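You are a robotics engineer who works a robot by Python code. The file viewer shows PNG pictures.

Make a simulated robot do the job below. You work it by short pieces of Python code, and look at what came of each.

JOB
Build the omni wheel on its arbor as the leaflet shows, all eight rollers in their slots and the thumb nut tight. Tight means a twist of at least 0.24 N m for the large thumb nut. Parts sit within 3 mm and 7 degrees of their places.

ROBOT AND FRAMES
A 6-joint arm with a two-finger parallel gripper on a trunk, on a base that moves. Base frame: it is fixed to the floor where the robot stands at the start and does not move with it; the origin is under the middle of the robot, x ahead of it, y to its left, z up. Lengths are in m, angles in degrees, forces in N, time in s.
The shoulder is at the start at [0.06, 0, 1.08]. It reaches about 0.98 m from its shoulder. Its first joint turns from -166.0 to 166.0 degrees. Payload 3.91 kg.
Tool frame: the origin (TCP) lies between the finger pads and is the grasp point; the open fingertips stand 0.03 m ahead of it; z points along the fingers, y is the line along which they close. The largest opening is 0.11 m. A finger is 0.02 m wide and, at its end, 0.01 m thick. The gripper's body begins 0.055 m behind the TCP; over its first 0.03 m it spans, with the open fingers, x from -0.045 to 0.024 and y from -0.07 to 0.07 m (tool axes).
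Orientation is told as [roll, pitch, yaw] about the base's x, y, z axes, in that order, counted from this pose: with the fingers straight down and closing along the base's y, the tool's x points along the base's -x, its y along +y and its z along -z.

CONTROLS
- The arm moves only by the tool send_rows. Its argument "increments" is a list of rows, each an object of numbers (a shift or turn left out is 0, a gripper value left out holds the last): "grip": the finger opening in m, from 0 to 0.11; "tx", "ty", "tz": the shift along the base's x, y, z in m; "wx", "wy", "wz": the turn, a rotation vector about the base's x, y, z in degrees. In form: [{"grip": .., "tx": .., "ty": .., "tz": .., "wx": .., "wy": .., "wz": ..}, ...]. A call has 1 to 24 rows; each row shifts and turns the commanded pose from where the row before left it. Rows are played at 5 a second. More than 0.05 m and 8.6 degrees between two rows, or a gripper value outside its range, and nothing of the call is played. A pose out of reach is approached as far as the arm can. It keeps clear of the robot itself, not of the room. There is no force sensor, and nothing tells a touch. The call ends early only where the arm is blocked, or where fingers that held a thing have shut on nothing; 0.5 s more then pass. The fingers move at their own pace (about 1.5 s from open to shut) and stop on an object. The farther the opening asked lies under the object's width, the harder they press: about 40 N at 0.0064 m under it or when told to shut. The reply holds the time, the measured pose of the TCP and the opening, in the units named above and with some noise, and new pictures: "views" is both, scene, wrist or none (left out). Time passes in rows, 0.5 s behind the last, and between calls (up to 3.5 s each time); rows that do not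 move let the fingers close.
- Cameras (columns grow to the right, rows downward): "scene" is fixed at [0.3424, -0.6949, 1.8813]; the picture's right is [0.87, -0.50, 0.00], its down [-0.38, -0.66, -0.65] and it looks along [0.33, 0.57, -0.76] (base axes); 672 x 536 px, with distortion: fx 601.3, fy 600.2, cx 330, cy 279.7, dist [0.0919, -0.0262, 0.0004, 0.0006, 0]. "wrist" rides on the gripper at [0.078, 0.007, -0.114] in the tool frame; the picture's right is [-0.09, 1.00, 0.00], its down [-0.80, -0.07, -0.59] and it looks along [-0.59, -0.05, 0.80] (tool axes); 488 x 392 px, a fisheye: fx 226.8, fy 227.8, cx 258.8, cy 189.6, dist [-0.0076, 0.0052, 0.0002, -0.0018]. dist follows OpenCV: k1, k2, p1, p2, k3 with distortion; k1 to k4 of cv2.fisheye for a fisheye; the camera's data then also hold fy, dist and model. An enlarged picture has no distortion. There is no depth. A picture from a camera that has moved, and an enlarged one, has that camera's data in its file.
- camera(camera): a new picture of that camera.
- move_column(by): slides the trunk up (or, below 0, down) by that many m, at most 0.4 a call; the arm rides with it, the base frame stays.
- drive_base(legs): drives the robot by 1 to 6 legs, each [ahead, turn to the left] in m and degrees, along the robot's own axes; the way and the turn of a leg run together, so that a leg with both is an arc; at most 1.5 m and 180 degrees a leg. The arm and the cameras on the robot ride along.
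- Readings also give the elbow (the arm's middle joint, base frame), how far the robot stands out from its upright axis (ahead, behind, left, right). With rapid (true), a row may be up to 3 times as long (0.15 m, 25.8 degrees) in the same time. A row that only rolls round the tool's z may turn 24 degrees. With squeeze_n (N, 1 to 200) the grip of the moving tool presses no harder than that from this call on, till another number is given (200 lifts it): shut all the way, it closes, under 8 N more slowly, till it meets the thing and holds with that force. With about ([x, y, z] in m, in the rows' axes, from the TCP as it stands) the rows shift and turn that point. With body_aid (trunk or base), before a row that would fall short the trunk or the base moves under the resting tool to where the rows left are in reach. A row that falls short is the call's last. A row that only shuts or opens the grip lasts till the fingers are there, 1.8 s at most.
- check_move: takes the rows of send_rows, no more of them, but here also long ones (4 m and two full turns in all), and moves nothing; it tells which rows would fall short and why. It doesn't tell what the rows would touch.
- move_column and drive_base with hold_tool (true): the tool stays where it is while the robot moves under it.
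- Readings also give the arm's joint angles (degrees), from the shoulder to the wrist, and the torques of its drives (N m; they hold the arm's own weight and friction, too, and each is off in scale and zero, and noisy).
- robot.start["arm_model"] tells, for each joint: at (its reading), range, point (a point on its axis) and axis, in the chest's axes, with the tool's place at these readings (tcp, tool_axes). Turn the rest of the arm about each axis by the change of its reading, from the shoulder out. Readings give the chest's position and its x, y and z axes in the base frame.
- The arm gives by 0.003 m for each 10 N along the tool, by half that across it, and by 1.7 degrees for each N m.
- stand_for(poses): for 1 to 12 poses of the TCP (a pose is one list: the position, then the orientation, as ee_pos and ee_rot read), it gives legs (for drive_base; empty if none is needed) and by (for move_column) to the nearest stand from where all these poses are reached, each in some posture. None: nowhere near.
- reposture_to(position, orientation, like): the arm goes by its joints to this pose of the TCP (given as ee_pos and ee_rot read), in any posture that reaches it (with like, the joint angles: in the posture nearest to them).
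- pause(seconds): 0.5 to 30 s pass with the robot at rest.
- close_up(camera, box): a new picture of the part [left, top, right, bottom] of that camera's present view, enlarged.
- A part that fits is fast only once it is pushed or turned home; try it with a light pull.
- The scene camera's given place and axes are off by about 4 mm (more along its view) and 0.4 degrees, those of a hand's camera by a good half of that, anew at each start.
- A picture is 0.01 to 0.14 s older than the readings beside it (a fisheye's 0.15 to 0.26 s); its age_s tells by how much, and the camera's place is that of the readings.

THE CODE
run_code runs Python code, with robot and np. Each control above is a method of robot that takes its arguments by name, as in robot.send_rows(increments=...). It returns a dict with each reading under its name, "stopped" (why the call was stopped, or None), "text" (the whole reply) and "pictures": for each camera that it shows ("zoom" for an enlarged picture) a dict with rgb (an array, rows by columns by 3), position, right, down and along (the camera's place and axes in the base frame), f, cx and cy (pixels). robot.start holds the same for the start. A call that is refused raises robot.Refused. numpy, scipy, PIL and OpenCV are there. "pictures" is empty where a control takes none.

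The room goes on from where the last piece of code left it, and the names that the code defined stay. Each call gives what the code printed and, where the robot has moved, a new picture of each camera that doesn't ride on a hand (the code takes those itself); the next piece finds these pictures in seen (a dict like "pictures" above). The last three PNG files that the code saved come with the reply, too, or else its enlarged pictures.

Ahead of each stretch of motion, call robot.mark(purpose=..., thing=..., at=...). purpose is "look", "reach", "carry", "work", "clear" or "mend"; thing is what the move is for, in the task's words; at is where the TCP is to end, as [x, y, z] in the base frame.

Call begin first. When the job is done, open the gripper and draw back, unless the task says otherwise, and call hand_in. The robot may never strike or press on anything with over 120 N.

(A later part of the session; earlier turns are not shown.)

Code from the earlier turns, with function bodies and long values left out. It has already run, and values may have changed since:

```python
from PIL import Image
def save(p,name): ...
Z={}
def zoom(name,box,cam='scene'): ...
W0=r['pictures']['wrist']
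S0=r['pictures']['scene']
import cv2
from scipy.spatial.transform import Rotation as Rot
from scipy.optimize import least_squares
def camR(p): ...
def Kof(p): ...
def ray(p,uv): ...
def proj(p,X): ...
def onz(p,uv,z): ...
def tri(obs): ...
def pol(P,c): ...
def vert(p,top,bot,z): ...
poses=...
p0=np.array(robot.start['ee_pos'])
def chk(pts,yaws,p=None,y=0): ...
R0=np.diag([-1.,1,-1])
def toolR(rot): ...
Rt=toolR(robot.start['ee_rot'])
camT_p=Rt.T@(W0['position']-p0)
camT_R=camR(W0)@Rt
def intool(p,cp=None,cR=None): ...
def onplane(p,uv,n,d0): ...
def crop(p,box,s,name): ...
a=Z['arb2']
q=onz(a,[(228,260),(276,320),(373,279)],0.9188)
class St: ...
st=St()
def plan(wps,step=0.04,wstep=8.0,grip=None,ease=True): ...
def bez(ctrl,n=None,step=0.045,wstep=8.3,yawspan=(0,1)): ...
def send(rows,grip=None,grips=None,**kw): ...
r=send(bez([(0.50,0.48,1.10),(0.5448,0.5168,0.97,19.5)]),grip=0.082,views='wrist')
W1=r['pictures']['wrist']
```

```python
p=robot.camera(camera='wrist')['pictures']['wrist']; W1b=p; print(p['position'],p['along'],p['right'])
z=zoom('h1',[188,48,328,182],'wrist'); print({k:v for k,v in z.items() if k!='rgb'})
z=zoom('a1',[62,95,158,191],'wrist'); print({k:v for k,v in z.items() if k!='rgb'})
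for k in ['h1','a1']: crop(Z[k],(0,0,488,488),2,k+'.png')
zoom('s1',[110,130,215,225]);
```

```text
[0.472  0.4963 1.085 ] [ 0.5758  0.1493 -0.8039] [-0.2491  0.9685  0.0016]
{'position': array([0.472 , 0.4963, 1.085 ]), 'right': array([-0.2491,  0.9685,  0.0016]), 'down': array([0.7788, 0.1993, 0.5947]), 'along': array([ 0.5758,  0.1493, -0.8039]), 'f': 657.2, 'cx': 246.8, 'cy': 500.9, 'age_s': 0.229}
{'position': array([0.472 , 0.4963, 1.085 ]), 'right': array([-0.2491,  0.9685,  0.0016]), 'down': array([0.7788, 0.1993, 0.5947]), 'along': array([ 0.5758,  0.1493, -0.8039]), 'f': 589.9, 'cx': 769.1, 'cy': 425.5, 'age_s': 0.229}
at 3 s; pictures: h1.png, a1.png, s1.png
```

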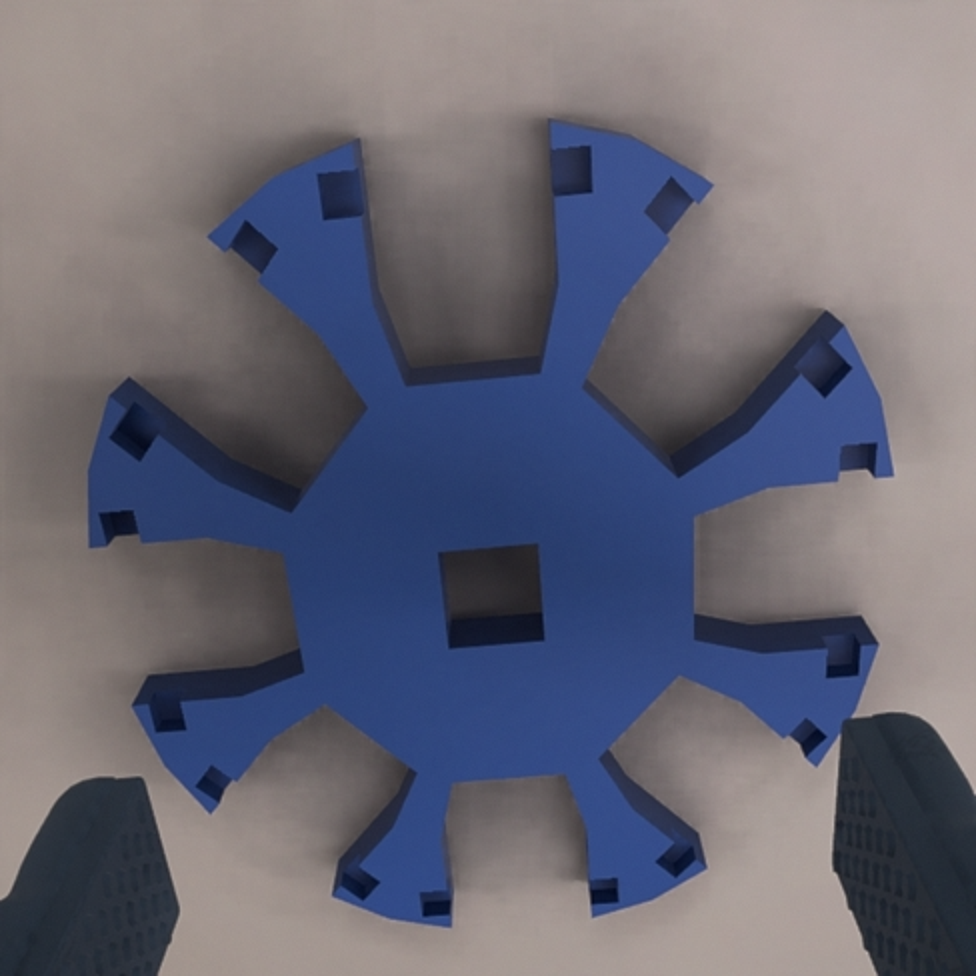

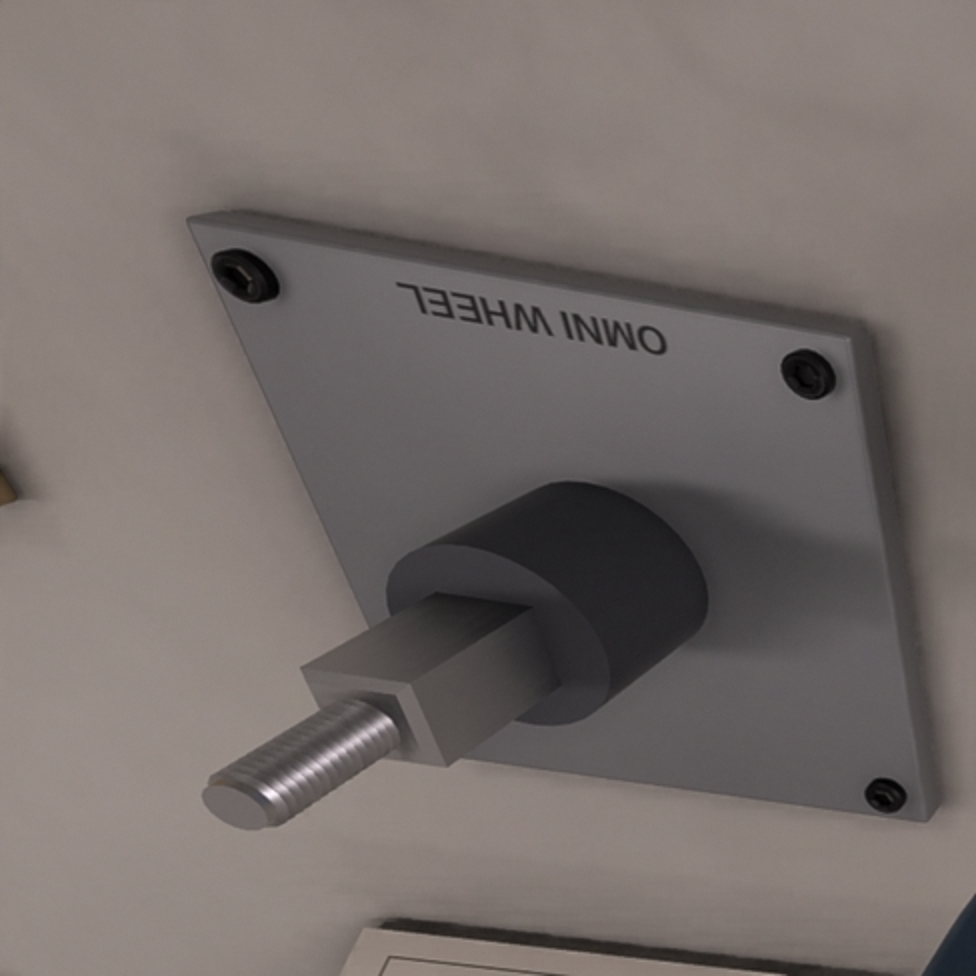

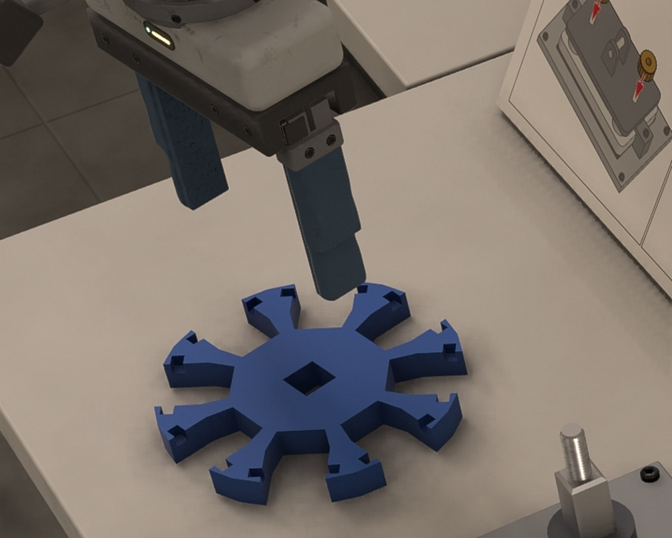

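```python
def h2(a,s=2): return (np.array(a,float)+0.5)/s-0.5
h=Z['h1']
for a,b in [((287,240.5),(538,544)),((325,215.5),(544,640)),((356,237),(449,648)),((318,262),(438,553)),((343,372),(88,548)),((117,276),(549,119)),((384,111),(706,868))]:
    print(*tri([(Z['hub'],a),(h,h2(b))]))
for a,b in [((228,260),(411,685)),((276,320),(300,667)),((304,458),(436,592)),((275,142),(234,807))]:
    print(*tri([(Z['arb2'],a),(Z['a1'],h2(b))]))
for a,b in [((88,277),(851,337)),((241,482),(186,219)),((391,148),(928,823))]:
    print(*tri([(Z['arbor'],a),(Z['a1'],h2(b))]))
zt=0.8665
sq=onz(h,h2([(538,544),(544,640),(449,648),(438,553)]),zt); c=sq.mean(0); print(c,np.linalg.norm(np.diff(np.r_[sq,sq[:1]],axis=0),axis=1),pol(sq,c))
def loc(P,c,yaw): return ((P-c)@Rot.from_euler('z',yaw,degrees=True).as_matrix()*1000).round(2)
pts=[(549,119),(551,149),(591,146),(592,192),(553,196),(557,284),(541,373),(408,386),(374,301),(362,216),(323,220),(317,174),(356,170),(353,140),(274,178),(207,237),(633,137),(714,186),(88,548),(132,706),(893,476),(879,644),(452,927),(592,917),(283,552),(303,672),(694,517),(694,639)]
print(loc(onz(h,h2(pts),zt),c,19.3))
```

```text
[0.5347 0.5202 0.8685] [array([ 1.5, -1.1]), array([ 0.3, -2. ])]
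[0.5499 0.5255 0.8689] [array([ 1.2, -1. ]), array([ 0.2, -1.6])]
[0.5554 0.5102 0.8686] [array([ 1.3, -1.1]), array([ 0.1, -1.7])]
[0.5402 0.5048 0.8684] [array([ 1.6, -1.2]), array([ 0.2, -2.1])]
[0.5396 0.4496 0.8732] [array([ 28.9, -23.8]), array([  0.3, -41.5])]
[0.4774 0.5055 0.8898] [array([ 4.2, -1.3]), array([ 2. , -6.4])]
[0.5859 0.5675 0.8688] [array([ 0.3, -0.4]), array([-0. , -0.4])]
[0.6016 0.3475 0.9204] [array([ 2.2, -2.7]), array([-0.2, -1.7])]
[0.6027 0.3317 0.9203] [array([ 1.5, -1.8]), array([-0.2, -1.1])]
[0.6026 0.3316 0.892 ] [array([ 2.6, -2.9]), array([-0.2, -1.7])]
[0.6101 0.3401 0.9458] [array([ 0.3, -0.5]), array([-0. , -0.3])]
[0.5517 0.3901 0.8599] [array([ 2.3, -1.7]), array([-0.1, -2.8])]
[0.5604 0.2816 0.8587] [array([ 2.2, -1.6]), array([-0.6, -2.7])]
[0.6604 0.398  0.8595] [array([ 0.6, -0.9]), array([-0.1, -0.7])]
[0.5464 0.5155 0.8665] [0.0164 0.0164 0.0163 0.0165] [[  11.6  154.1]
 [  11.6   64.5]
 [  11.6  -25.7]
 [  11.6 -115.2]]
[[-66.01  13.56   0.  ]
 [-62.51  13.63   0.  ]
 [-62.38  19.21   0.  ]
 [-56.89  19.12   0.  ]
 [-56.87  13.58   0.  ]
 [-45.75  13.51   0.  ]
 [-33.93  10.4    0.  ]
 [-33.85 -10.06   0.  ]
 [-45.83 -13.64   0.  ]
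 [-56.75 -13.85   0.  ]
 [-56.74 -19.49   0.  ]
 [-62.36 -19.43   0.  ]
 [-62.36 -13.88   0.  ]
 [-65.9  -13.77   0.  ]
 [-62.4  -25.56   0.  ]
 [-56.07 -36.53   0.  ]
 [-62.94  25.07   0.  ]
 [-56.14  36.38   0.  ]
 [-13.89 -65.59   0.  ]
 [ 13.97 -65.26   0.  ]
 [-14.06  65.41   0.  ]
 [ 13.81  65.64   0.  ]
 [ 65.32 -13.64   0.  ]
 [ 65.36  14.12   0.  ]
 [-10.5  -33.74   0.  ]
 [ 10.32 -34.     0.  ]
 [-10.36  33.79   0.  ]
 [ 10.19  33.89   0.  ]]
at 3 s; pictures: none, as the robot has not moved
```

```python
from scipy.ndimage import map_coordinates, gaussian_filter
def Rz(a): return Rot.from_euler('z',a,degrees=True).as_matrix()
def seg(a,b,n,m=0.15):
    a=np.array(a,float); b=np.array(b,float); t=np.linspace(m,1-m,n)[:,None]
    return np.c_[a+(b-a)*t,np.tile((b-a)/np.linalg.norm(b-a),(n,1))]
def rotm(M,R,t=0): return np.c_[M[:,:3]@R.T+t,M[:,3:6]@R.T]
HD=dict(core=34.0,cw=10.35,kn=46.0,gw=13.75,tip=65.8,s0=56.7,s1=62.2,se=19.3,ro=67.5,sq=8.25)
def hubmodel(D=None):
    D=D or HD; E=[seg((D['core'],-D['cw'],0),(D['core'],D['cw'],0),8)]
    for s in(1,-1):
        P=lambda x,y:(x,s*y,0)
        E+=[seg(P(D['core'],D['cw']),P(D['kn'],D['gw']),4),seg(P(D['kn'],D['gw']),P(D['s0'],D['gw']),4),
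            seg(P(D['s0'],D['gw']),P(D['s0'],D['se']),2,.35),seg(P(D['s0'],D['se']),P(D['s1'],D['se']),2,.35),seg(P(D['s1'],D['gw']),P(D['s1'],D['se']),2,.35),
            seg(P(D['tip'],D['gw']),P(D['ro']*np.cos(np.pi/8),D['ro']*np.sin(np.pi/8)),5)]
    E=np.vstack(E); M=[rotm(E,Rz(45*k)) for k in range(8)]
    e=seg((D['sq'],-D['sq'],0),(D['sq'],D['sq'],0),7); M+=[rotm(e,Rz(90*k)) for k in range(4)]
    M=np.vstack(M); M[:,:3]/=1000; return M
def pj(p,X):
    if p.get('model'): return proj(p,X)
    R=np.array([p['right'],p['down'],p['along']]); c=(X-p['position'])@R.T
    return c[:,:2]/c[:,2:]*p['f']+[p['cx'],p['cy']]
_gc={}
def lin(p):
    k=id(p['rgb'])
    if k not in _gc: _gc[k]=(p['rgb'],gaussian_filter((p['rgb']/255.)**1.0,(0.6,0.6,0)))
    return _gc[k][1]
def findedges(p,M,rad,thr=0.008):
    uv=pj(p,M[:,:3]); t=pj(p,M[:,:3]+1e-4*M[:,3:6])-uv; t/=np.linalg.norm(t,axis=1,keepdims=True)+1e-12; n=np.c_[-t[:,1],t[:,0]]
    I=lin(p); H,W=I.shape[:2]; s=np.arange(-rad-1,rad+1.01,0.25)
    prof=0
    for o in(-1.5,0,1.5):
        q=uv[:,None]+s[None,:,None]*n[:,None]+o*t[:,None]
        prof=prof+np.stack([map_coordinates(I[...,c],[q[...,1],q[...,0]],order=1,mode='nearest') for c in range(3)],-1)/3
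    g=np.linalg.norm(prof[:,4:]-prof[:,:-4],axis=2); ss=s[2:-2]
    pk=(g[:,1:-1]>=g[:,:-2])&(g[:,1:-1]>g[:,2:])&(g[:,1:-1]>thr)
    sc=np.where(pk,np.sqrt(g[:,1:-1])*np.exp(-0.5*(ss[1:-1]/(0.7*rad))**2),0); j=sc.argmax(1)+1; i=np.arange(len(j))
    a,b,c=g[i,j-1],g[i,j],g[i,j+1]; off=ss[j]+0.25*0.5*(a-c)/np.minimum(a-2*b+c,-1e-9)
    ok=(sc.max(1)>0)&(uv[:,0]>rad+3)&(uv[:,0]<W-rad-4)&(uv[:,1]>rad+3)&(uv[:,1]<H-rad-4)
    return ok,uv+np.clip(off,-rad-1,rad+1)[:,None]*n,n
def efit(fn,x0,rads=(8,4,2.5,2),prior=None,verbose=True,fs=0.35):
    """fn(x)-> list of (pic, model points in pic's frame)"""
    x=np.array(x0,float)
    for rad in rads:
        T=[findedges(p,M,rad) for p,M in fn(x)]
        def parts(x): return [((pj(p,M[ok,:3])-q[ok])*n[ok]).sum(1) for (p,M),(ok,q,n) in zip(fn(x),T)]
        c=max(fs,rad/5)
        def res(x):
            r=np.concatenate(parts(x)); r=np.sign(r)*c*np.sqrt(np.log1p((r/c)**2))
            return np.r_[r,prior(x)] if prior else r
        s=least_squares(res,x,diff_step=None,x_scale=1.0,method='trf',max_nfev=30); x=s.x
    if verbose: print('  fit',[(len(r),int((abs(r)<0.6).sum()),round(float(np.median(abs(r))),2) if len(r) else 0) for r in parts(x)])
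    efit.cov=np.linalg.pinv(s.jac.T@s.jac)
    return x
def over(p,M,name,s=2):
    im=cv2.resize(p['rgb'],None,fx=s,fy=s,interpolation=cv2.INTER_CUBIC)
    for u in (pj(p,M[:,:3])+0.5)*s-0.5:
        if abs(u).max()<1e4: cv2.circle(im,(int(u[0]*16),int(u[1]*16)),20,(0,255,0),-1,cv2.LINE_AA,4)
    Image.fromarray(im).save(name)
def place(M,x): # x: mm,mm,mm,yaw[,roll,pitch]
    R=Rz(x[3]) if len(x)==4 else Rot.from_euler('xy',x[4:6],degrees=True).as_matrix()@Rz(x[3])
    return rotm(M,R,np.array(x[:3])/1000)
def zq(box,cam='wrist'): return robot.close_up(camera=cam,box=[int(round(b)) for b in box])['pictures']['zoom']
tiles1=[zq([x,y,x+76,y+76]) for x in(188,252) for y in(48,106)]
atiles1=[zq([62,128,122,188]),zq([66,95,116,145]),zq([105,95,155,145]),zq([105,138,155,188])]
keys=list(HD)
def fn(x):
    M=place(hubmodel(dict(zip(keys,x[5:]))),[x[0],x[1],865.5,x[2],x[3],x[4]]); return [(t,M) for t in tiles1]
x=efit(fn,[546.7,515.6,19.3,0,0]+list(HD.values()),rads=(6,4,2.5,2)); print(x[:5],dict(zip(keys,x[5:].round(2))))
HD1=dict(zip(keys,x[5:])); over(*fn(x)[0],'a.png')
HM=hubmodel(HD1)
x2=efit(lambda x:[(Z['h1'],place(HM,x))],[x[0],x[1],865.5,x[2],0,0],rads=(3,2)); print(x2)
for k in ['hub','s1']:
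    x3=efit(lambda x:[(Z[k],place(HM,x))],[544.8,516.8,867,19.3,0,0],rads=(3,2,2)); print(x3)
over(Z['s1'],place(HM,x3),'b.png')
```

```text
fit [(115, 114, 0.08), (141, 139, 0.16), (114, 109, 0.09), (127, 124, 0.14)]
[546.7012 515.5296  19.443    0.209    0.018 ] {'core': np.float64(33.94), 'cw': np.float64(10.44), 'kn': np.float64(45.89), 'gw': np.float64(13.93), 'tip': np.float64(65.86), 's0': np.float64(57.01), 's1': np.float64(62.7), 'se': np.float64(19.42), 'ro': np.float64(67.89), 'sq': np.float64(8.33)}
  fit [(396, 392, 0.09)]
[546.6603 515.4806 865.4522  19.4388   0.2401   0.0699]
  fit [(396, 394, 0.11)]
[543.4961 510.0124 872.7166  19.2246   0.0087   0.3679]
  fit [(396, 391, 0.11)]
[543.5381 510.8615 872.0151  19.2217   0.0267   0.3572]
at 3 s; pictures: a.png, b.png
```

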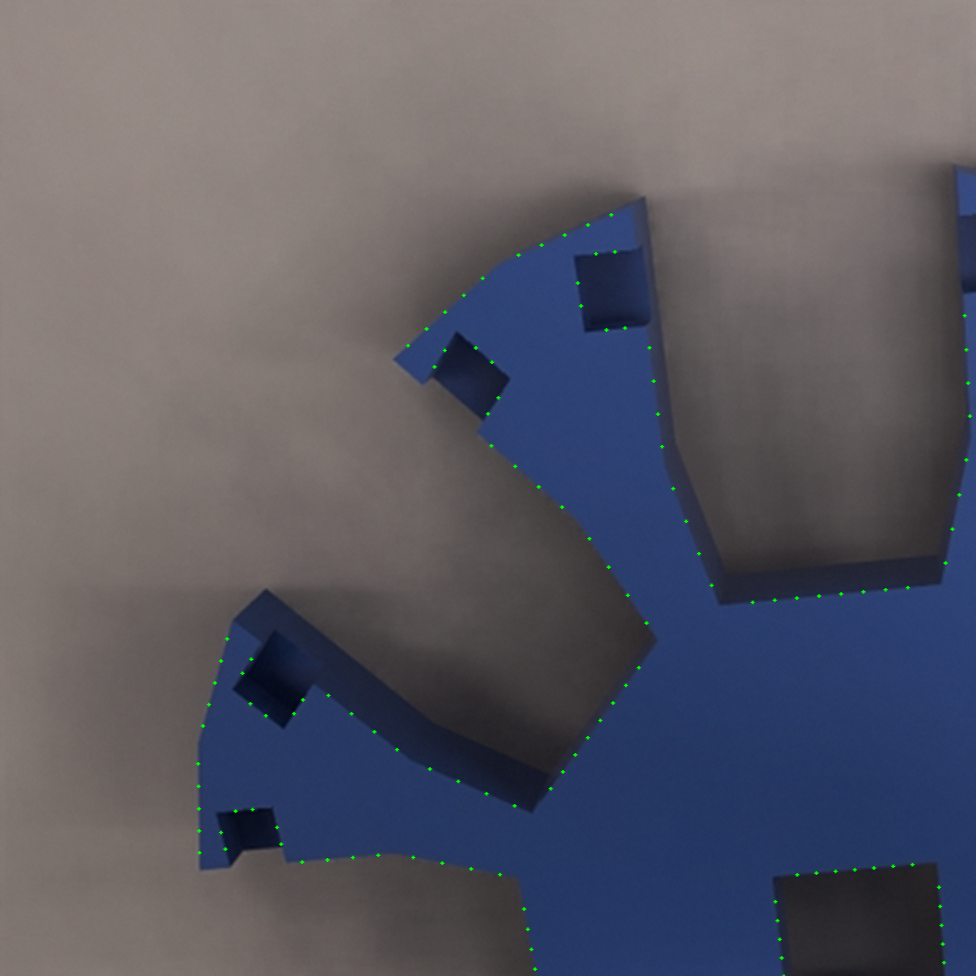

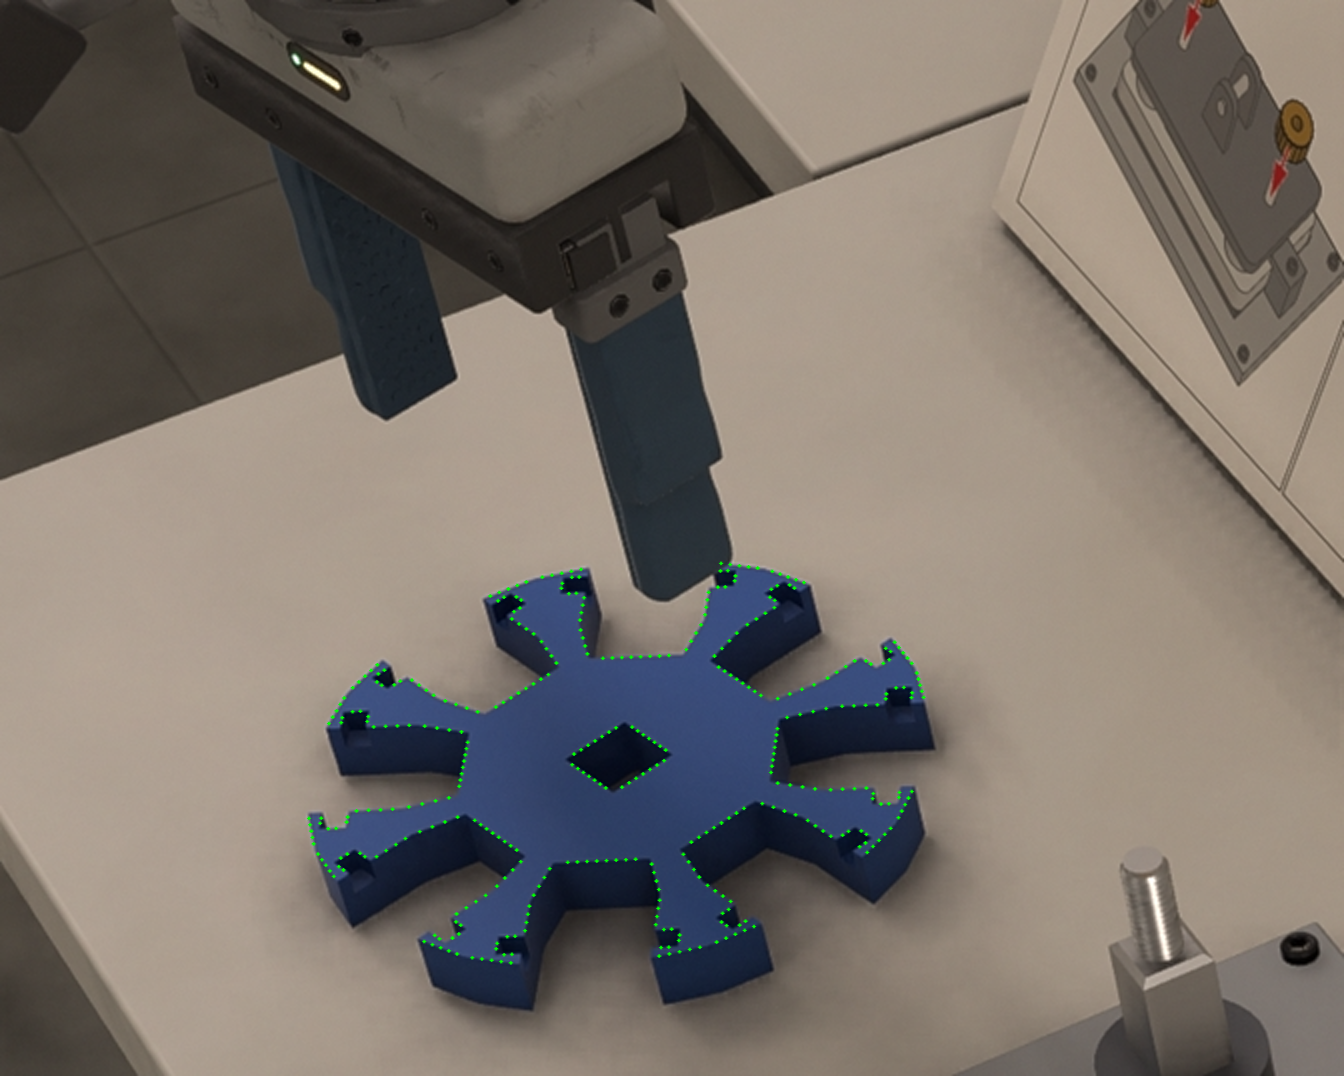

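```python
HD={k:v*1.002 for k,v in HD1.items()}; HM=hubmodel(HD)
hub1=efit(lambda x:[(t,place(HM,x)) for t in tiles1],[546.7,515.5,865,19.4,.2,0],rads=(3,2)); print(hub1)
def circ(r,z,n=40):
    a=np.linspace(0,2*np.pi,n,endpoint=False); return np.c_[r*np.cos(a),r*np.sin(a),np.full(n,z),-np.sin(a),np.cos(a),np.zeros(n)]
def sqr(h,z,n=6): 
    e=seg((h,-h,z),(h,h,z),n); return np.vstack([rotm(e,Rz(90*k)) for k in range(4)])
def mm(M): M=np.vstack(M).astype(float); M[:,:3]/=1000; return M
AD=dict(sq=8.0,h1=28.6,sq2=6.8,h2=29.8,rt=4.0,ht=54.0,rc=18.0,zp=-32.0,hp=55.)
def arbmodel(D=None):
    D=D or AD; v=seg((D['sq'],D['sq'],0),(D['sq'],D['sq'],D['h1']),10,.08)
    return mm([sqr(D['sq'],D['h1']),sqr(D['sq2'],D['h2']),circ(D['rt'],D['ht'],24),circ(D['rc'],0,48),circ(D['rc'],D['zp'],48),sqr(D['hp'],D['zp'],20)]+[rotm(v,Rz(90*k)) for k in range(4)])
def in_arb(Q):
    r=np.hypot(Q[...,0],Q[...,1]); m=np.maximum(abs(Q[...,0]),abs(Q[...,1])); z=Q[...,2]
    return ((r<17.9)&(z<-.05))|((m<7.85)&(z<28.4))|((m<6.6)&(z<29.5))|((r<5.3)&(z<52.5))
def toloc(X,x):
    R=Rz(x[3]) if len(x)==4 else Rot.from_euler('xy',x[4:6],degrees=True).as_matrix()@Rz(x[3])
    return (X*1000-np.array(x[:3]))@R
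def vis(M,cam,occ):
    d=cam-M[:,:3]; d/=np.linalg.norm(d,axis=1,keepdims=True); s=np.r_[np.arange(0.4,10,0.3),np.arange(10,150,0.8)]/1000
    Q=M[:,None,:3]+s[None,:,None]*d[:,None]; ok=np.ones(len(M),bool)
    for f,x in occ: ok&=~f(toloc(Q,x)).any(1)
    return ok
x0=[612.3,338,888.7,4.2,0.22,0.03]
AM=arbmodel(); v1=vis(place(AM,x0),W1['position'],[(in_arb,x0)])
pts=np.array([[-8,8,28.6],[-8,-8,28.6],[-8,-8,0],[0,0,54],[-55,55,-32],[-55,-55,-32],[55,55,-32]])/1000
uv=h2([(411,685),(300,667),(436,592),(234,807),(851,337),(186,219),(928,823)])
s=least_squares(lambda x:(pj(Z['a1'],place(np.c_[pts,pts],list(x)+[.22,.03])[:,:3])-uv).ravel(),x0[:4]); print(s.x,s.fun.round(1))
x0=list(s.x)+[.22,.03]; xs0=[610.1,341.3,890.4,4.1,0,0]
vs=vis(place(AM,xs0),S0['position'],[(in_arb,xs0)])
ak=list(AD)
def fn(x):
    M=arbmodel(dict(zip(ak,x[8:]))); A=place(M,list(x[:4])+[.22,.03])[v1]; B=place(M,list(x[4:8])+[0.02,.36])[vs]
    return [(t,A) for t in atiles1]+[(Z['arbor'],B)]
x=efit(fn,x0[:4]+xs0[:4]+list(AD.values()),rads=(5,3,2,2),prior=lambda x:np.array([(x[8+6]-18)*20,(x[6]-890.4)*.3])); print(x[:8],dict(zip(ak,x[8:].round(2))))
over(Z['a1'],fn(x)[0][1],'a.png'); over(*fn(x)[-1],'b.png'); over(*fn(x)[0],'c.png')
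```

```text
fit [(115, 115, 0.08), (141, 139, 0.15), (114, 109, 0.09), (127, 124, 0.14)]
[546.8506 515.5679 865.0609  19.4429   0.2094   0.0182]
[612.7093 337.7131 889.0313   4.2458] [-0.  -0.7  0.6  0.3  0.8  0.   1.8 -0.  -0.7  0.4 -2.5 -0.9 -0.7  1.2]
  fit [(180, 174, 0.11), (79, 77, 0.16), (51, 45, 0.34), (58, 48, 0.22), (223, 170, 0.28)]
[612.6447 337.7257 889.179    4.3745 608.8101 337.0428 894.664    4.1075] {'sq': np.float64(8.07), 'h1': np.float64(28.67), 'sq2': np.float64(6.55), 'h2': np.float64(30.21), 'rt': np.float64(4.0), 'ht': np.float64(54.3), 'rc': np.float64(18.05), 'zp': np.float64(-32.11), 'hp': np.float64(54.44)}
at 3 s; pictures: a.png, b.png, c.png
```

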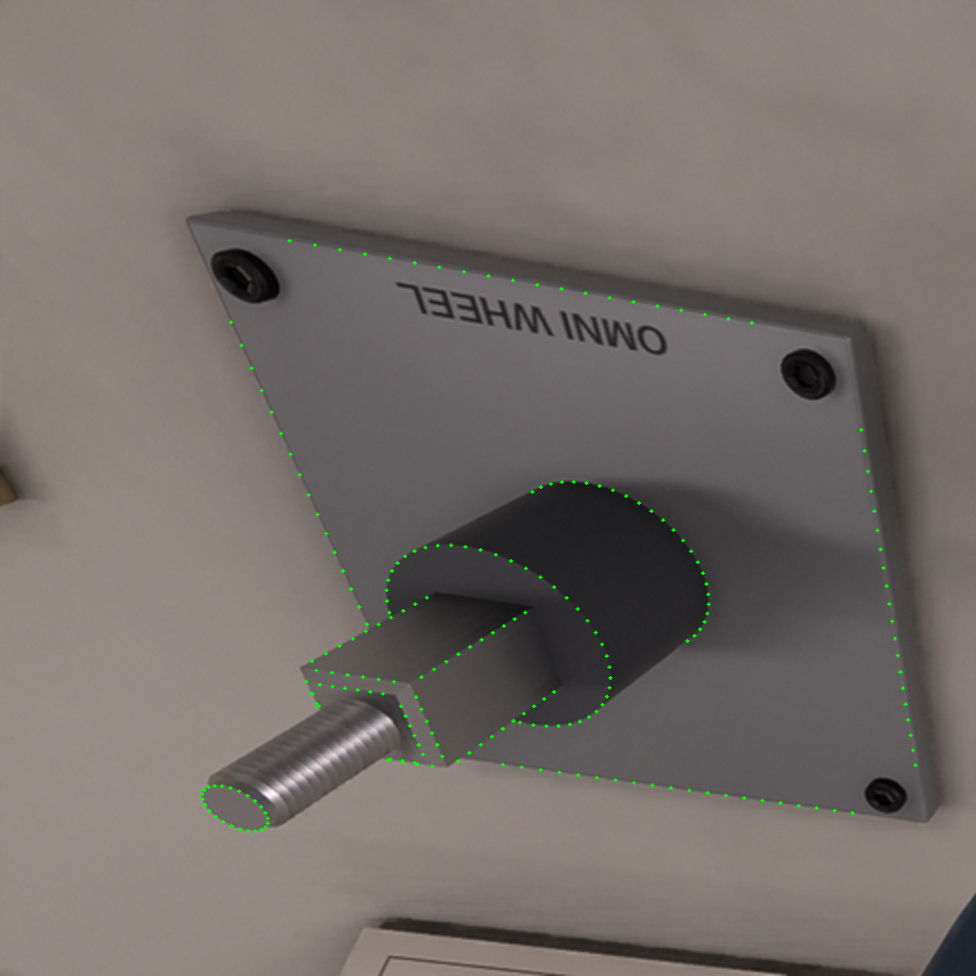

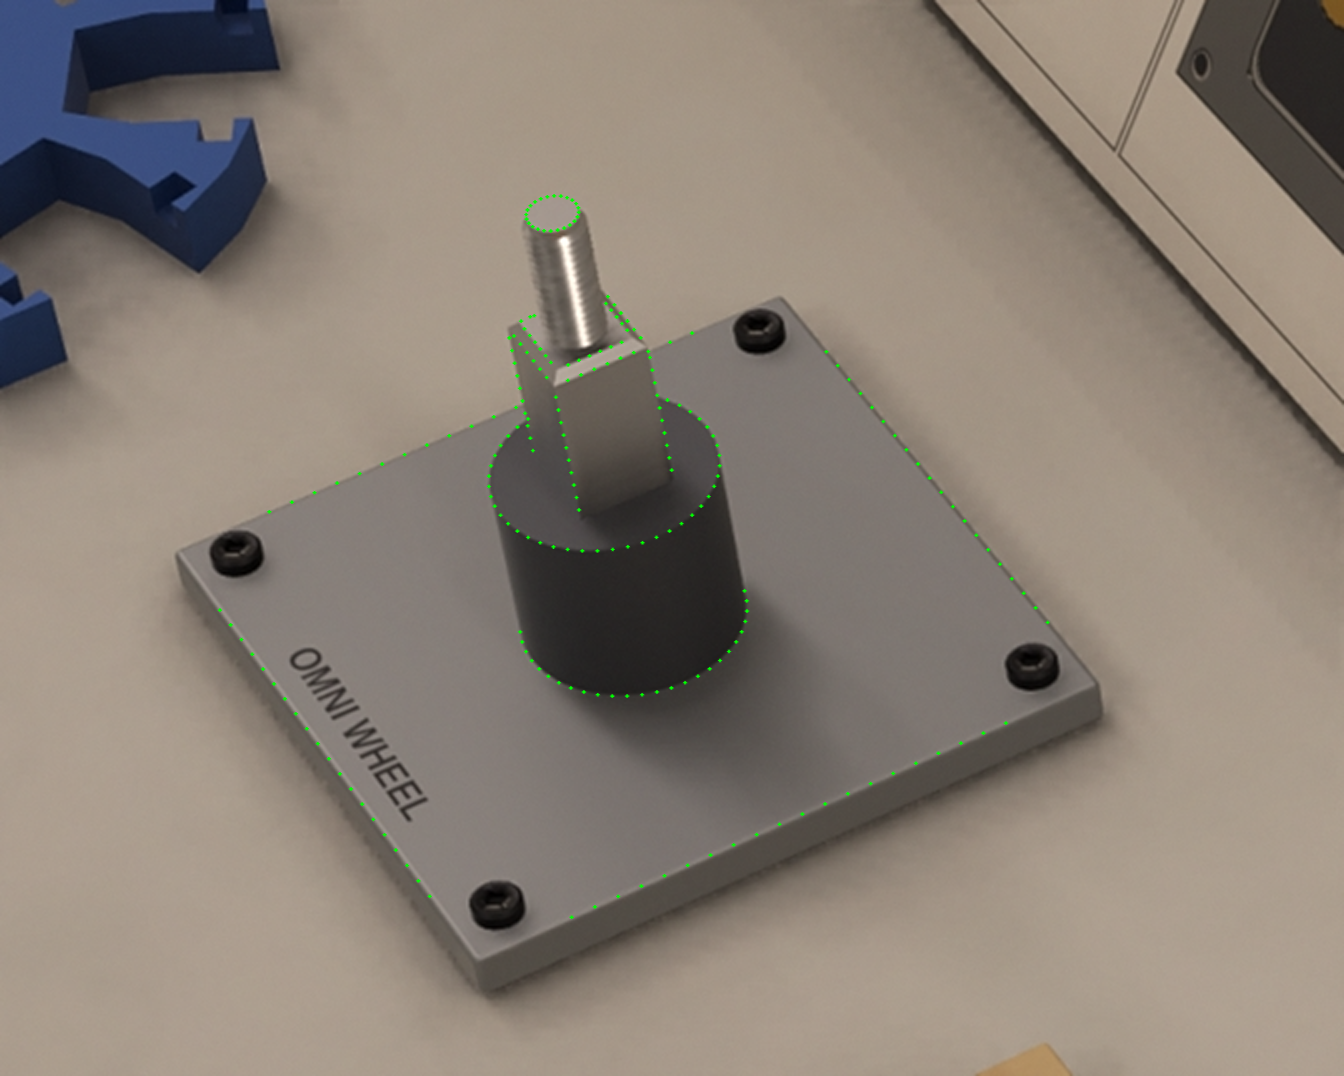

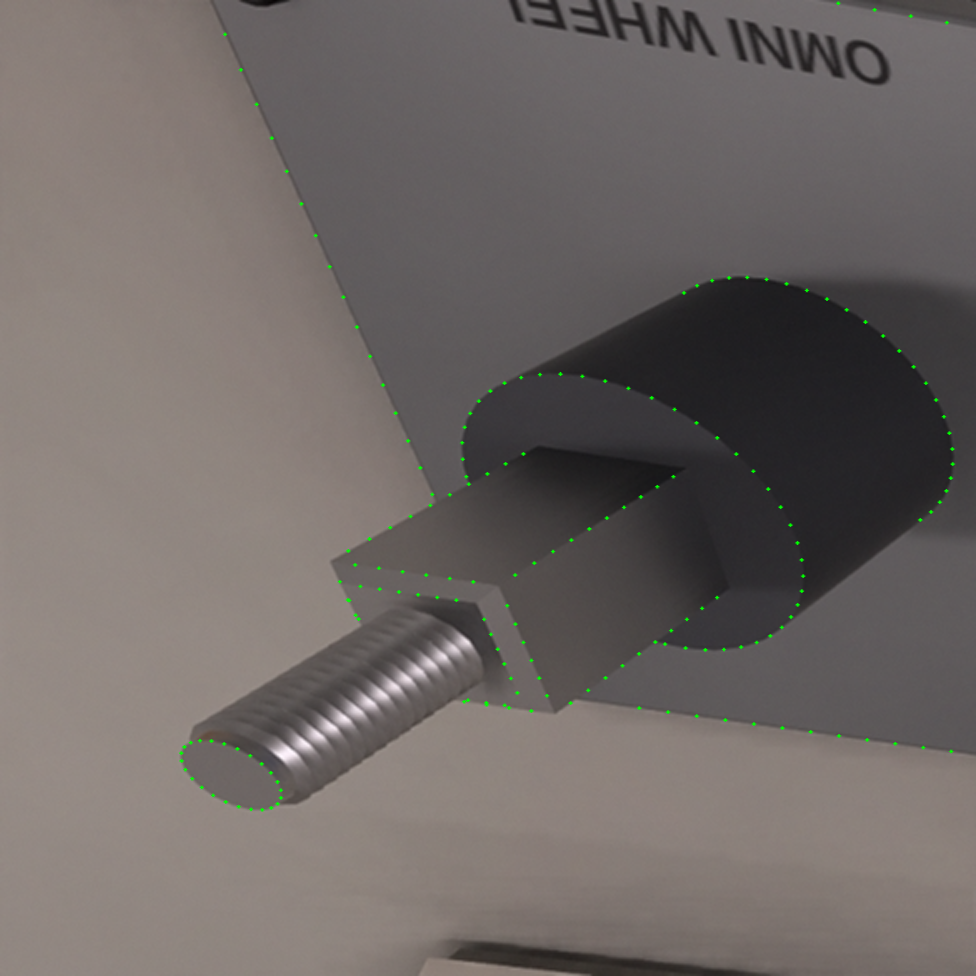

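```python
AD=dict(sq=8.0,h1=28.5,sq2=6.5,h2=30.0,rt=4.0,ht=54.0,rc=18.0,zp=-32.0,hp=54.3); AM=arbmodel()
arb1=efit(lambda x:[(t,place(AM,list(x)+[.21,.02])[v1]) for t in atiles1],x[:4],rads=(3,2)); print(arb1)
cRn=camR(dict(right=[-0.0875,0.9962,0],down=[-0.8015,-0.0704,-0.5938],along=[-0.5915,-0.052,0.8046]))
print(camR(W1)@toolR([.1,-.1,19.4]),camT_R)
CR=camR(dict(zip(['right','down','along'],(camR(W1)@toolR([.05,-.05,19.45])+camT_R)/2)))
obs=[(Z['wf1'],(356,107),1,-55),(Z['wf1'],(388,205),-1,-55),(Z['wf2'],(74,114),1,55),(Z['wf2'],(61,213),-1,55),
 (Z['h1'],h2((141,777)),1,-41),(Z['h1'],h2((179,911)),-1,-41),(Z['h1'],h2((842,720)),1,41),(Z['h1'],h2((833,863)),-1,41)]
def f(x): return np.concatenate([pj(intool(p,x[:3]/1000,CR),np.array([[s*x[3],y+np.sign(y)*x[4],30.]])/1000)[0]-uv for p,uv,s,y in obs])
s=least_squares(f,[78,7,-114,9.5,0]); print(s.x,s.fun.round(1))
s=least_squares(lambda x:f(np.r_[x,0]),[78,7,-114,9.5]); print(s.x,s.fun.round(1))
zoom('f1',[165,140,225,200],'wrist'); zoom('f2',[300,130,360,190],'wrist');
for k in ['f1','f2']: 
    im=np.clip((Z[k]['rgb']/255.)**0.6*300,0,255).astype(np.uint8); crop(im,(0,0,488,488),2,k+'.png')
```

```text
fit [(180, 156, 0.23), (79, 75, 0.26), (50, 44, 0.42), (55, 50, 0.26)]
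[612.2141 338.1992 889.7751   4.3511]
[[-0.0868  0.9962  0.0003]
 [-0.8018 -0.0697 -0.5935]
 [-0.5912 -0.0518  0.8048]] [[-0.0877  0.9961 -0.001 ]
 [-0.8009 -0.0711 -0.5946]
 [-0.5924 -0.0514  0.804 ]]
[  77.5947    6.5494 -113.0021    9.5432    0.6603] [-0.7 -0.3 -0.   0.5 -0.2  0.4 -0.4  0.2  0.9 -0.1  0.1 -0.1  0.9 -0.   0.1 -0.9]
[  76.6082    6.4638 -111.184     9.4219] [-1.  -0.2 -0.3  0.5  0.1  0.4 -0.2  0.1  1.4 -0.1  0.7 -0.1  0.3  0.  -0.5 -0.8]
at 3 s; pictures: f1.png, f2.png
```

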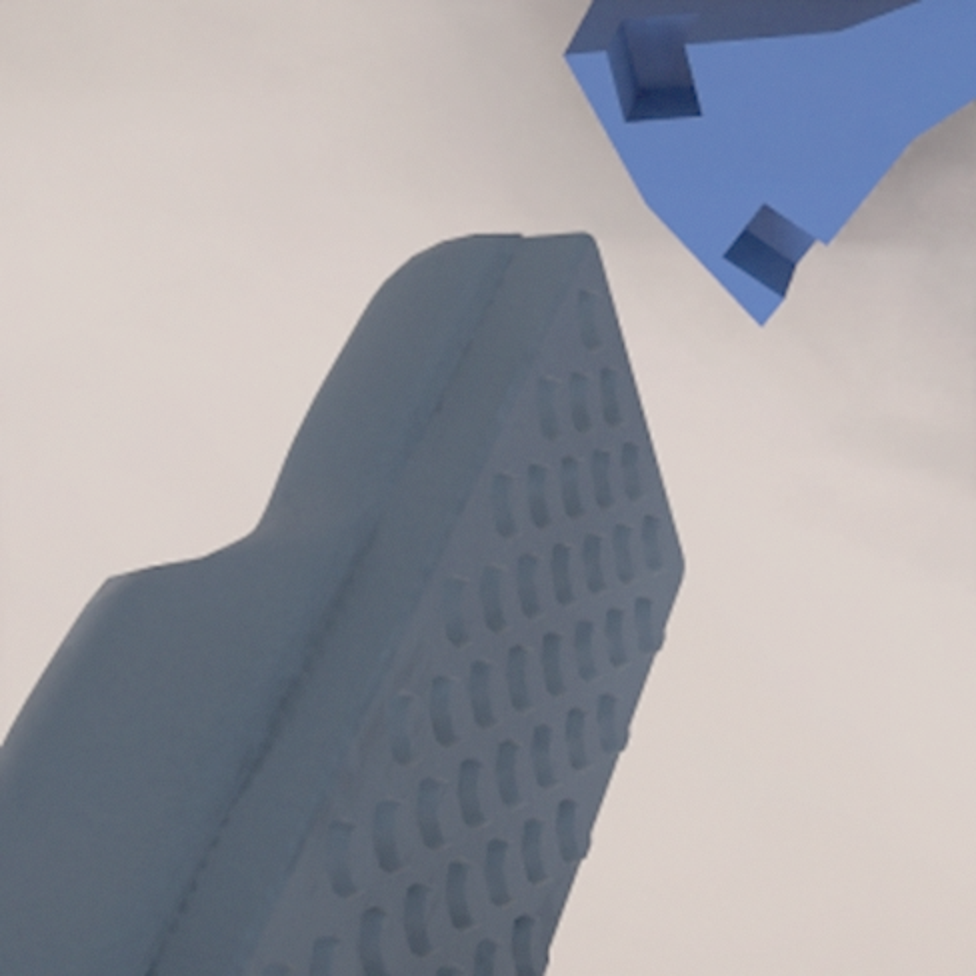

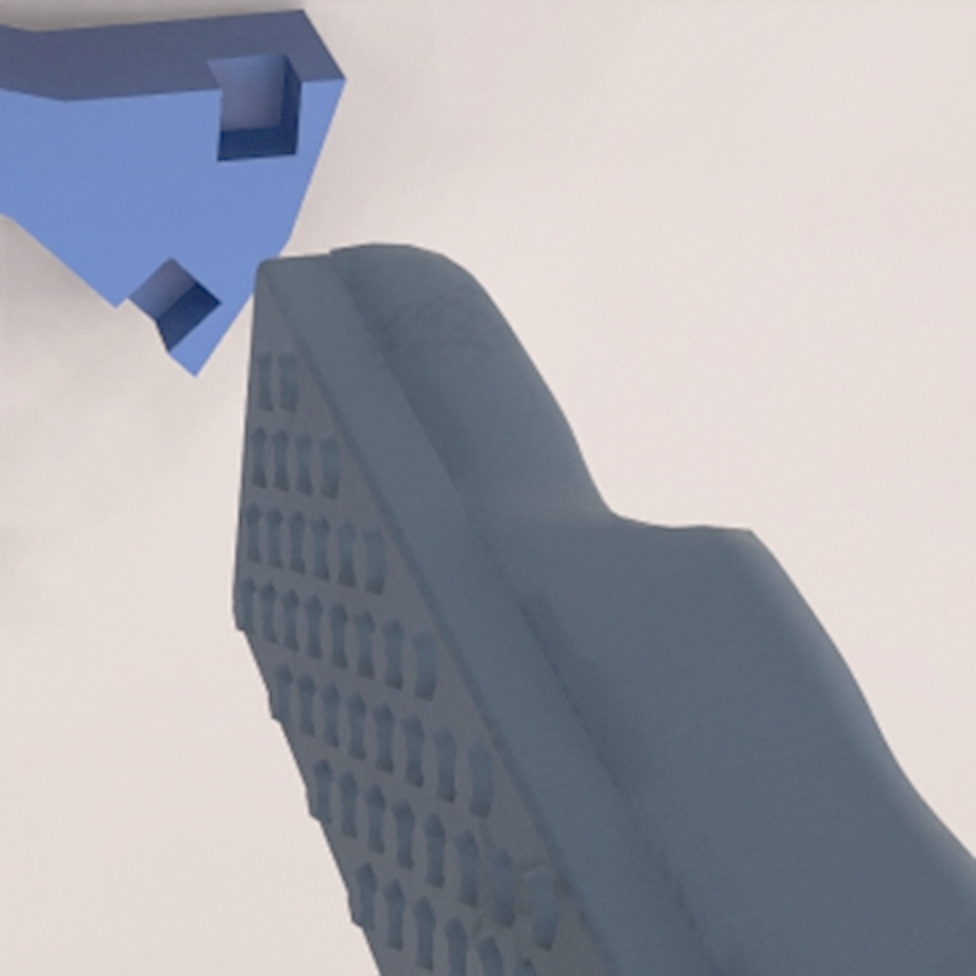

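```python
CP=np.array([77.7,6.55,-113.2])/1000
st.p=np.array([0.5470,0.5160,0.9708])
def line(p,yaw=None,fr=None,n=None):
    d=np.r_[np.array(p)-st.p,0 if yaw is None else yaw-st.yaw]
    fr=np.array(fr if fr is not None else np.ones(n),float); return [d*f/fr.sum() for f in fr]
Z0=np.zeros(4)
tgt=[0.5464,0.5153,0.8831]
robot.mark(purpose='reach',thing='blue hub',at=tgt)
rows=line(tgt,fr=[25,32,20,10])+[Z0]
r=send(rows,grips={len(rows)-1:0.0},squeeze_n=35,views='wrist')
def nom(p):
    """wrist picture placed by the commanded pose"""
    R=Rz(st.yaw)@R0; q=dict(p); q['position']=st.p+R@CP; q['right'],q['down'],q['along']=CR@R.T; q['rpos']=p['position']; q['rR']=camR(p); return q
def wz(X,size):
    u=proj(nom(W1),X)[0]; return nom(zq([u[0]-size/2,u[1]-size/2,u[0]+size/2,u[1]+size/2]))
def sz(X,size):
    u=proj(S0,X)[0]; return zq([u[0]-size/2,u[1]-size*.4,u[0]+size/2,u[1]+size*.4],'scene')
z=wz([.5464,.5153,.864],200); print((z['rpos']-z['position'])*1000)
hub2=efit(lambda x:[(z,place(HM,x))],[546.4,515.3,864.1,19.5,0,0],rads=(8,4,2,2)); print(hub2); over(z,place(HM,hub2),'a.png'); print(r['joint torques'])
```

```text
t 5.0 cmd [0.5464 0.5153 0.8831] 19.5 | err mm [-1.6  0.1 -0.3] rot [0.1, 0.0, 19.4] gap 0.0675 stop None
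[-0.6703 -1.3375  0.2   ]
  fit [(294, 280, 0.1)]
[547.2238 515.3269 863.4917  19.6724   0.1258   0.1705]
[-0.65, -28.13, -0.59, -8.81, 0.07, 0.12, -0.02]
at 5 s; pictures: scene, a.png
```

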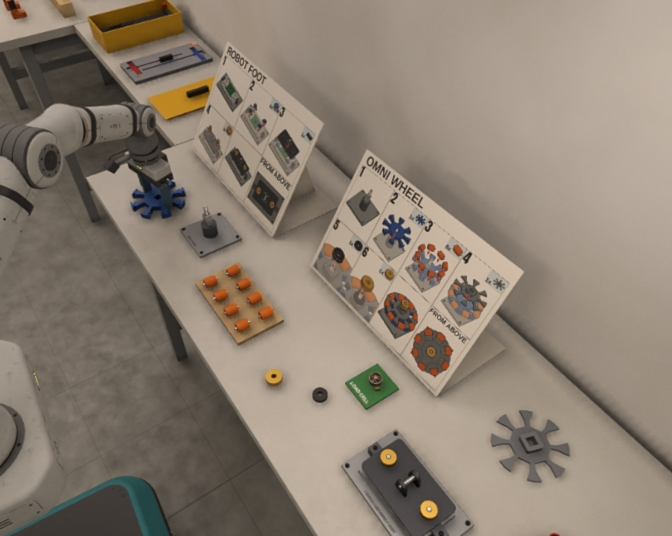

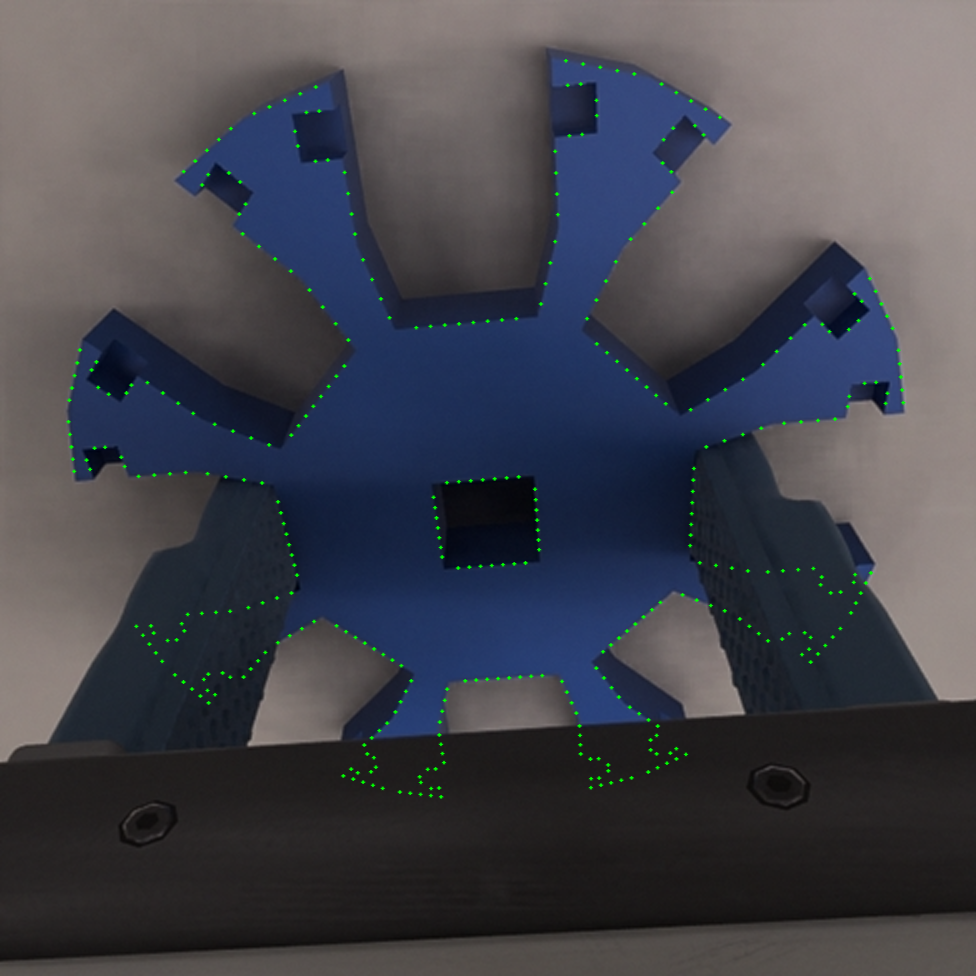

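```python
def arc(p1,yaw1,ztop,up=0.03,down=0.03,step=0.045,wstep=8.3,vstep=0.02,yawspan=None):
    """straight up, rounded over, straight down; returns rows"""
    a=st.p.copy(); b=np.array(p1,float); a1=a+[0,0,up]; b1=b+[0,0,down]
    C=np.array([a1,[a[0],a[1],ztop],[a[0],a[1],ztop],[b[0],b[1],ztop],[b[0],b[1],ztop],b1])
    t=np.linspace(0,1,400); B=C[None].repeat(400,0)
    while B.shape[1]>1: B=B[:,:-1]*(1-t)[:,None,None]+B[:,1:]*t[:,None,None]
    B=B[:,0]; s=np.r_[0,np.cumsum(np.linalg.norm(np.diff(B,axis=0),axis=1))]; Y=st.yaw+(yaw1-st.yaw)*s/s[-1]
    m=int(np.ceil(max(s[-1]/step,abs(yaw1-st.yaw)/wstep))); u=np.linspace(0,s[-1],m+1)
    Q=np.c_[[np.interp(u,s,B[:,i]) for i in range(3)]+[np.interp(u,s,Y)]].T
    def ramp(L,first):
        f=[first]
        while sum(f)<L: f.append(min(f[-1]*1.8,step))
        return np.array(f)*L/sum(f)
    return [np.array([0,0,d,0]) for d in ramp(up,0.012)]+list(np.diff(Q,axis=0))+[np.array([0,0,-d,0]) for d in ramp(down,0.006)[::-1]]
tgt=[0.6110,0.3377,0.957]
robot.mark(purpose='carry',thing='blue hub',at=[0.611,0.3377,0.923])
rows=arc(tgt,4.2,1.02,up=0.085,down=0.05); print(np.array(rows))
r=send(rows,views='wrist')
z=wz([.6115,.3377,.9375],200); print((z['rpos']-z['position'])*1000)
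hub3=efit(lambda x:[(z,place(HM,x))],[611.8,337.5,937.4,4.35,0,0],rads=(8,4,2,2)); print(hub3)
xa=[611.75,337.5,889.4,4.35,0,0]
over(z,np.vstack([place(HM,hub3),place(AM,xa)]),'a.png'); print(r['joint torques'])
z2=wz([.6115,.3377,.9375],60); over(z2,np.vstack([place(HM,hub3),place(AM,xa)]),'b.png')
s3=sz([.610,.341,.905],100); save(s3,'c.png')
```

```text
[[ 0.      0.      0.0087  0.    ]
 [ 0.      0.      0.0156  0.    ]
 [ 0.      0.      0.0281  0.    ]
 [ 0.      0.      0.0326  0.    ]
 [ 0.0056 -0.0155  0.0382 -3.06  ]
 [ 0.0149 -0.0408  0.0095 -3.06  ]
 [ 0.0153 -0.0419  0.0024 -3.06  ]
 [ 0.0153 -0.042  -0.0002 -3.06  ]
 [ 0.0136 -0.0373 -0.0111 -3.06  ]
 [ 0.      0.     -0.0246  0.    ]
 [ 0.      0.     -0.0136  0.    ]
 [ 0.      0.     -0.0076  0.    ]
 [ 0.      0.     -0.0042  0.    ]]
t 7.3 cmd [0.611  0.3377 0.957 ] 4.2 | err mm [-23.2  56.9  62.5] rot [0.1, 0.1, 8.7] gap 0.0219 stop stopped in row 8: the held thing left the tool; the commanded pose is now the measured one
t: 7.3
ee_pos: [0.5878, 0.3946, 1.0195]
ee_rot: [0.1, 0.1, 8.7]
finger_gap: 0.0219
joint angles: [-36.7, 44.1, 0.0, 69.8, 0.2, 66.1, 27.9]
joint torques: [-1.11, -25.48, -0.61, -8.85, -0.08, -0.01, 0.12]
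elbow: [0.3048, 0.1811, 1.3399]
joints allow a turn about the tool's z of: [140.0, -200.0]
trunk travel left (down, up): [-0.505, 0.105]
robot x, y, heading: [-0.0044, 0.0014, -0.0]
stands out: [0.644, 0.26, 0.453, 0.263]
chest position: [0.0004, -0.0007, 1.0785]
chest axes: [[1.0, 0.0, 0.0], [0.0, 1.0, 0.0], [0.0, 0.0, 1.0]]
stopped in row 8: the held thing left the tool; the commanded pose is now the measured one
[-21.229   50.4582  62.8   ]
  fit [(162, 68, 0.79)]
[612.3328 337.5808 936.0193   4.9325   1.0812  -2.5763]
[-1.11, -25.48, -0.61, -8.85, -0.08, -0.01, 0.12]
at 8 s; pictures: scene, a.png, b.png, c.png
```

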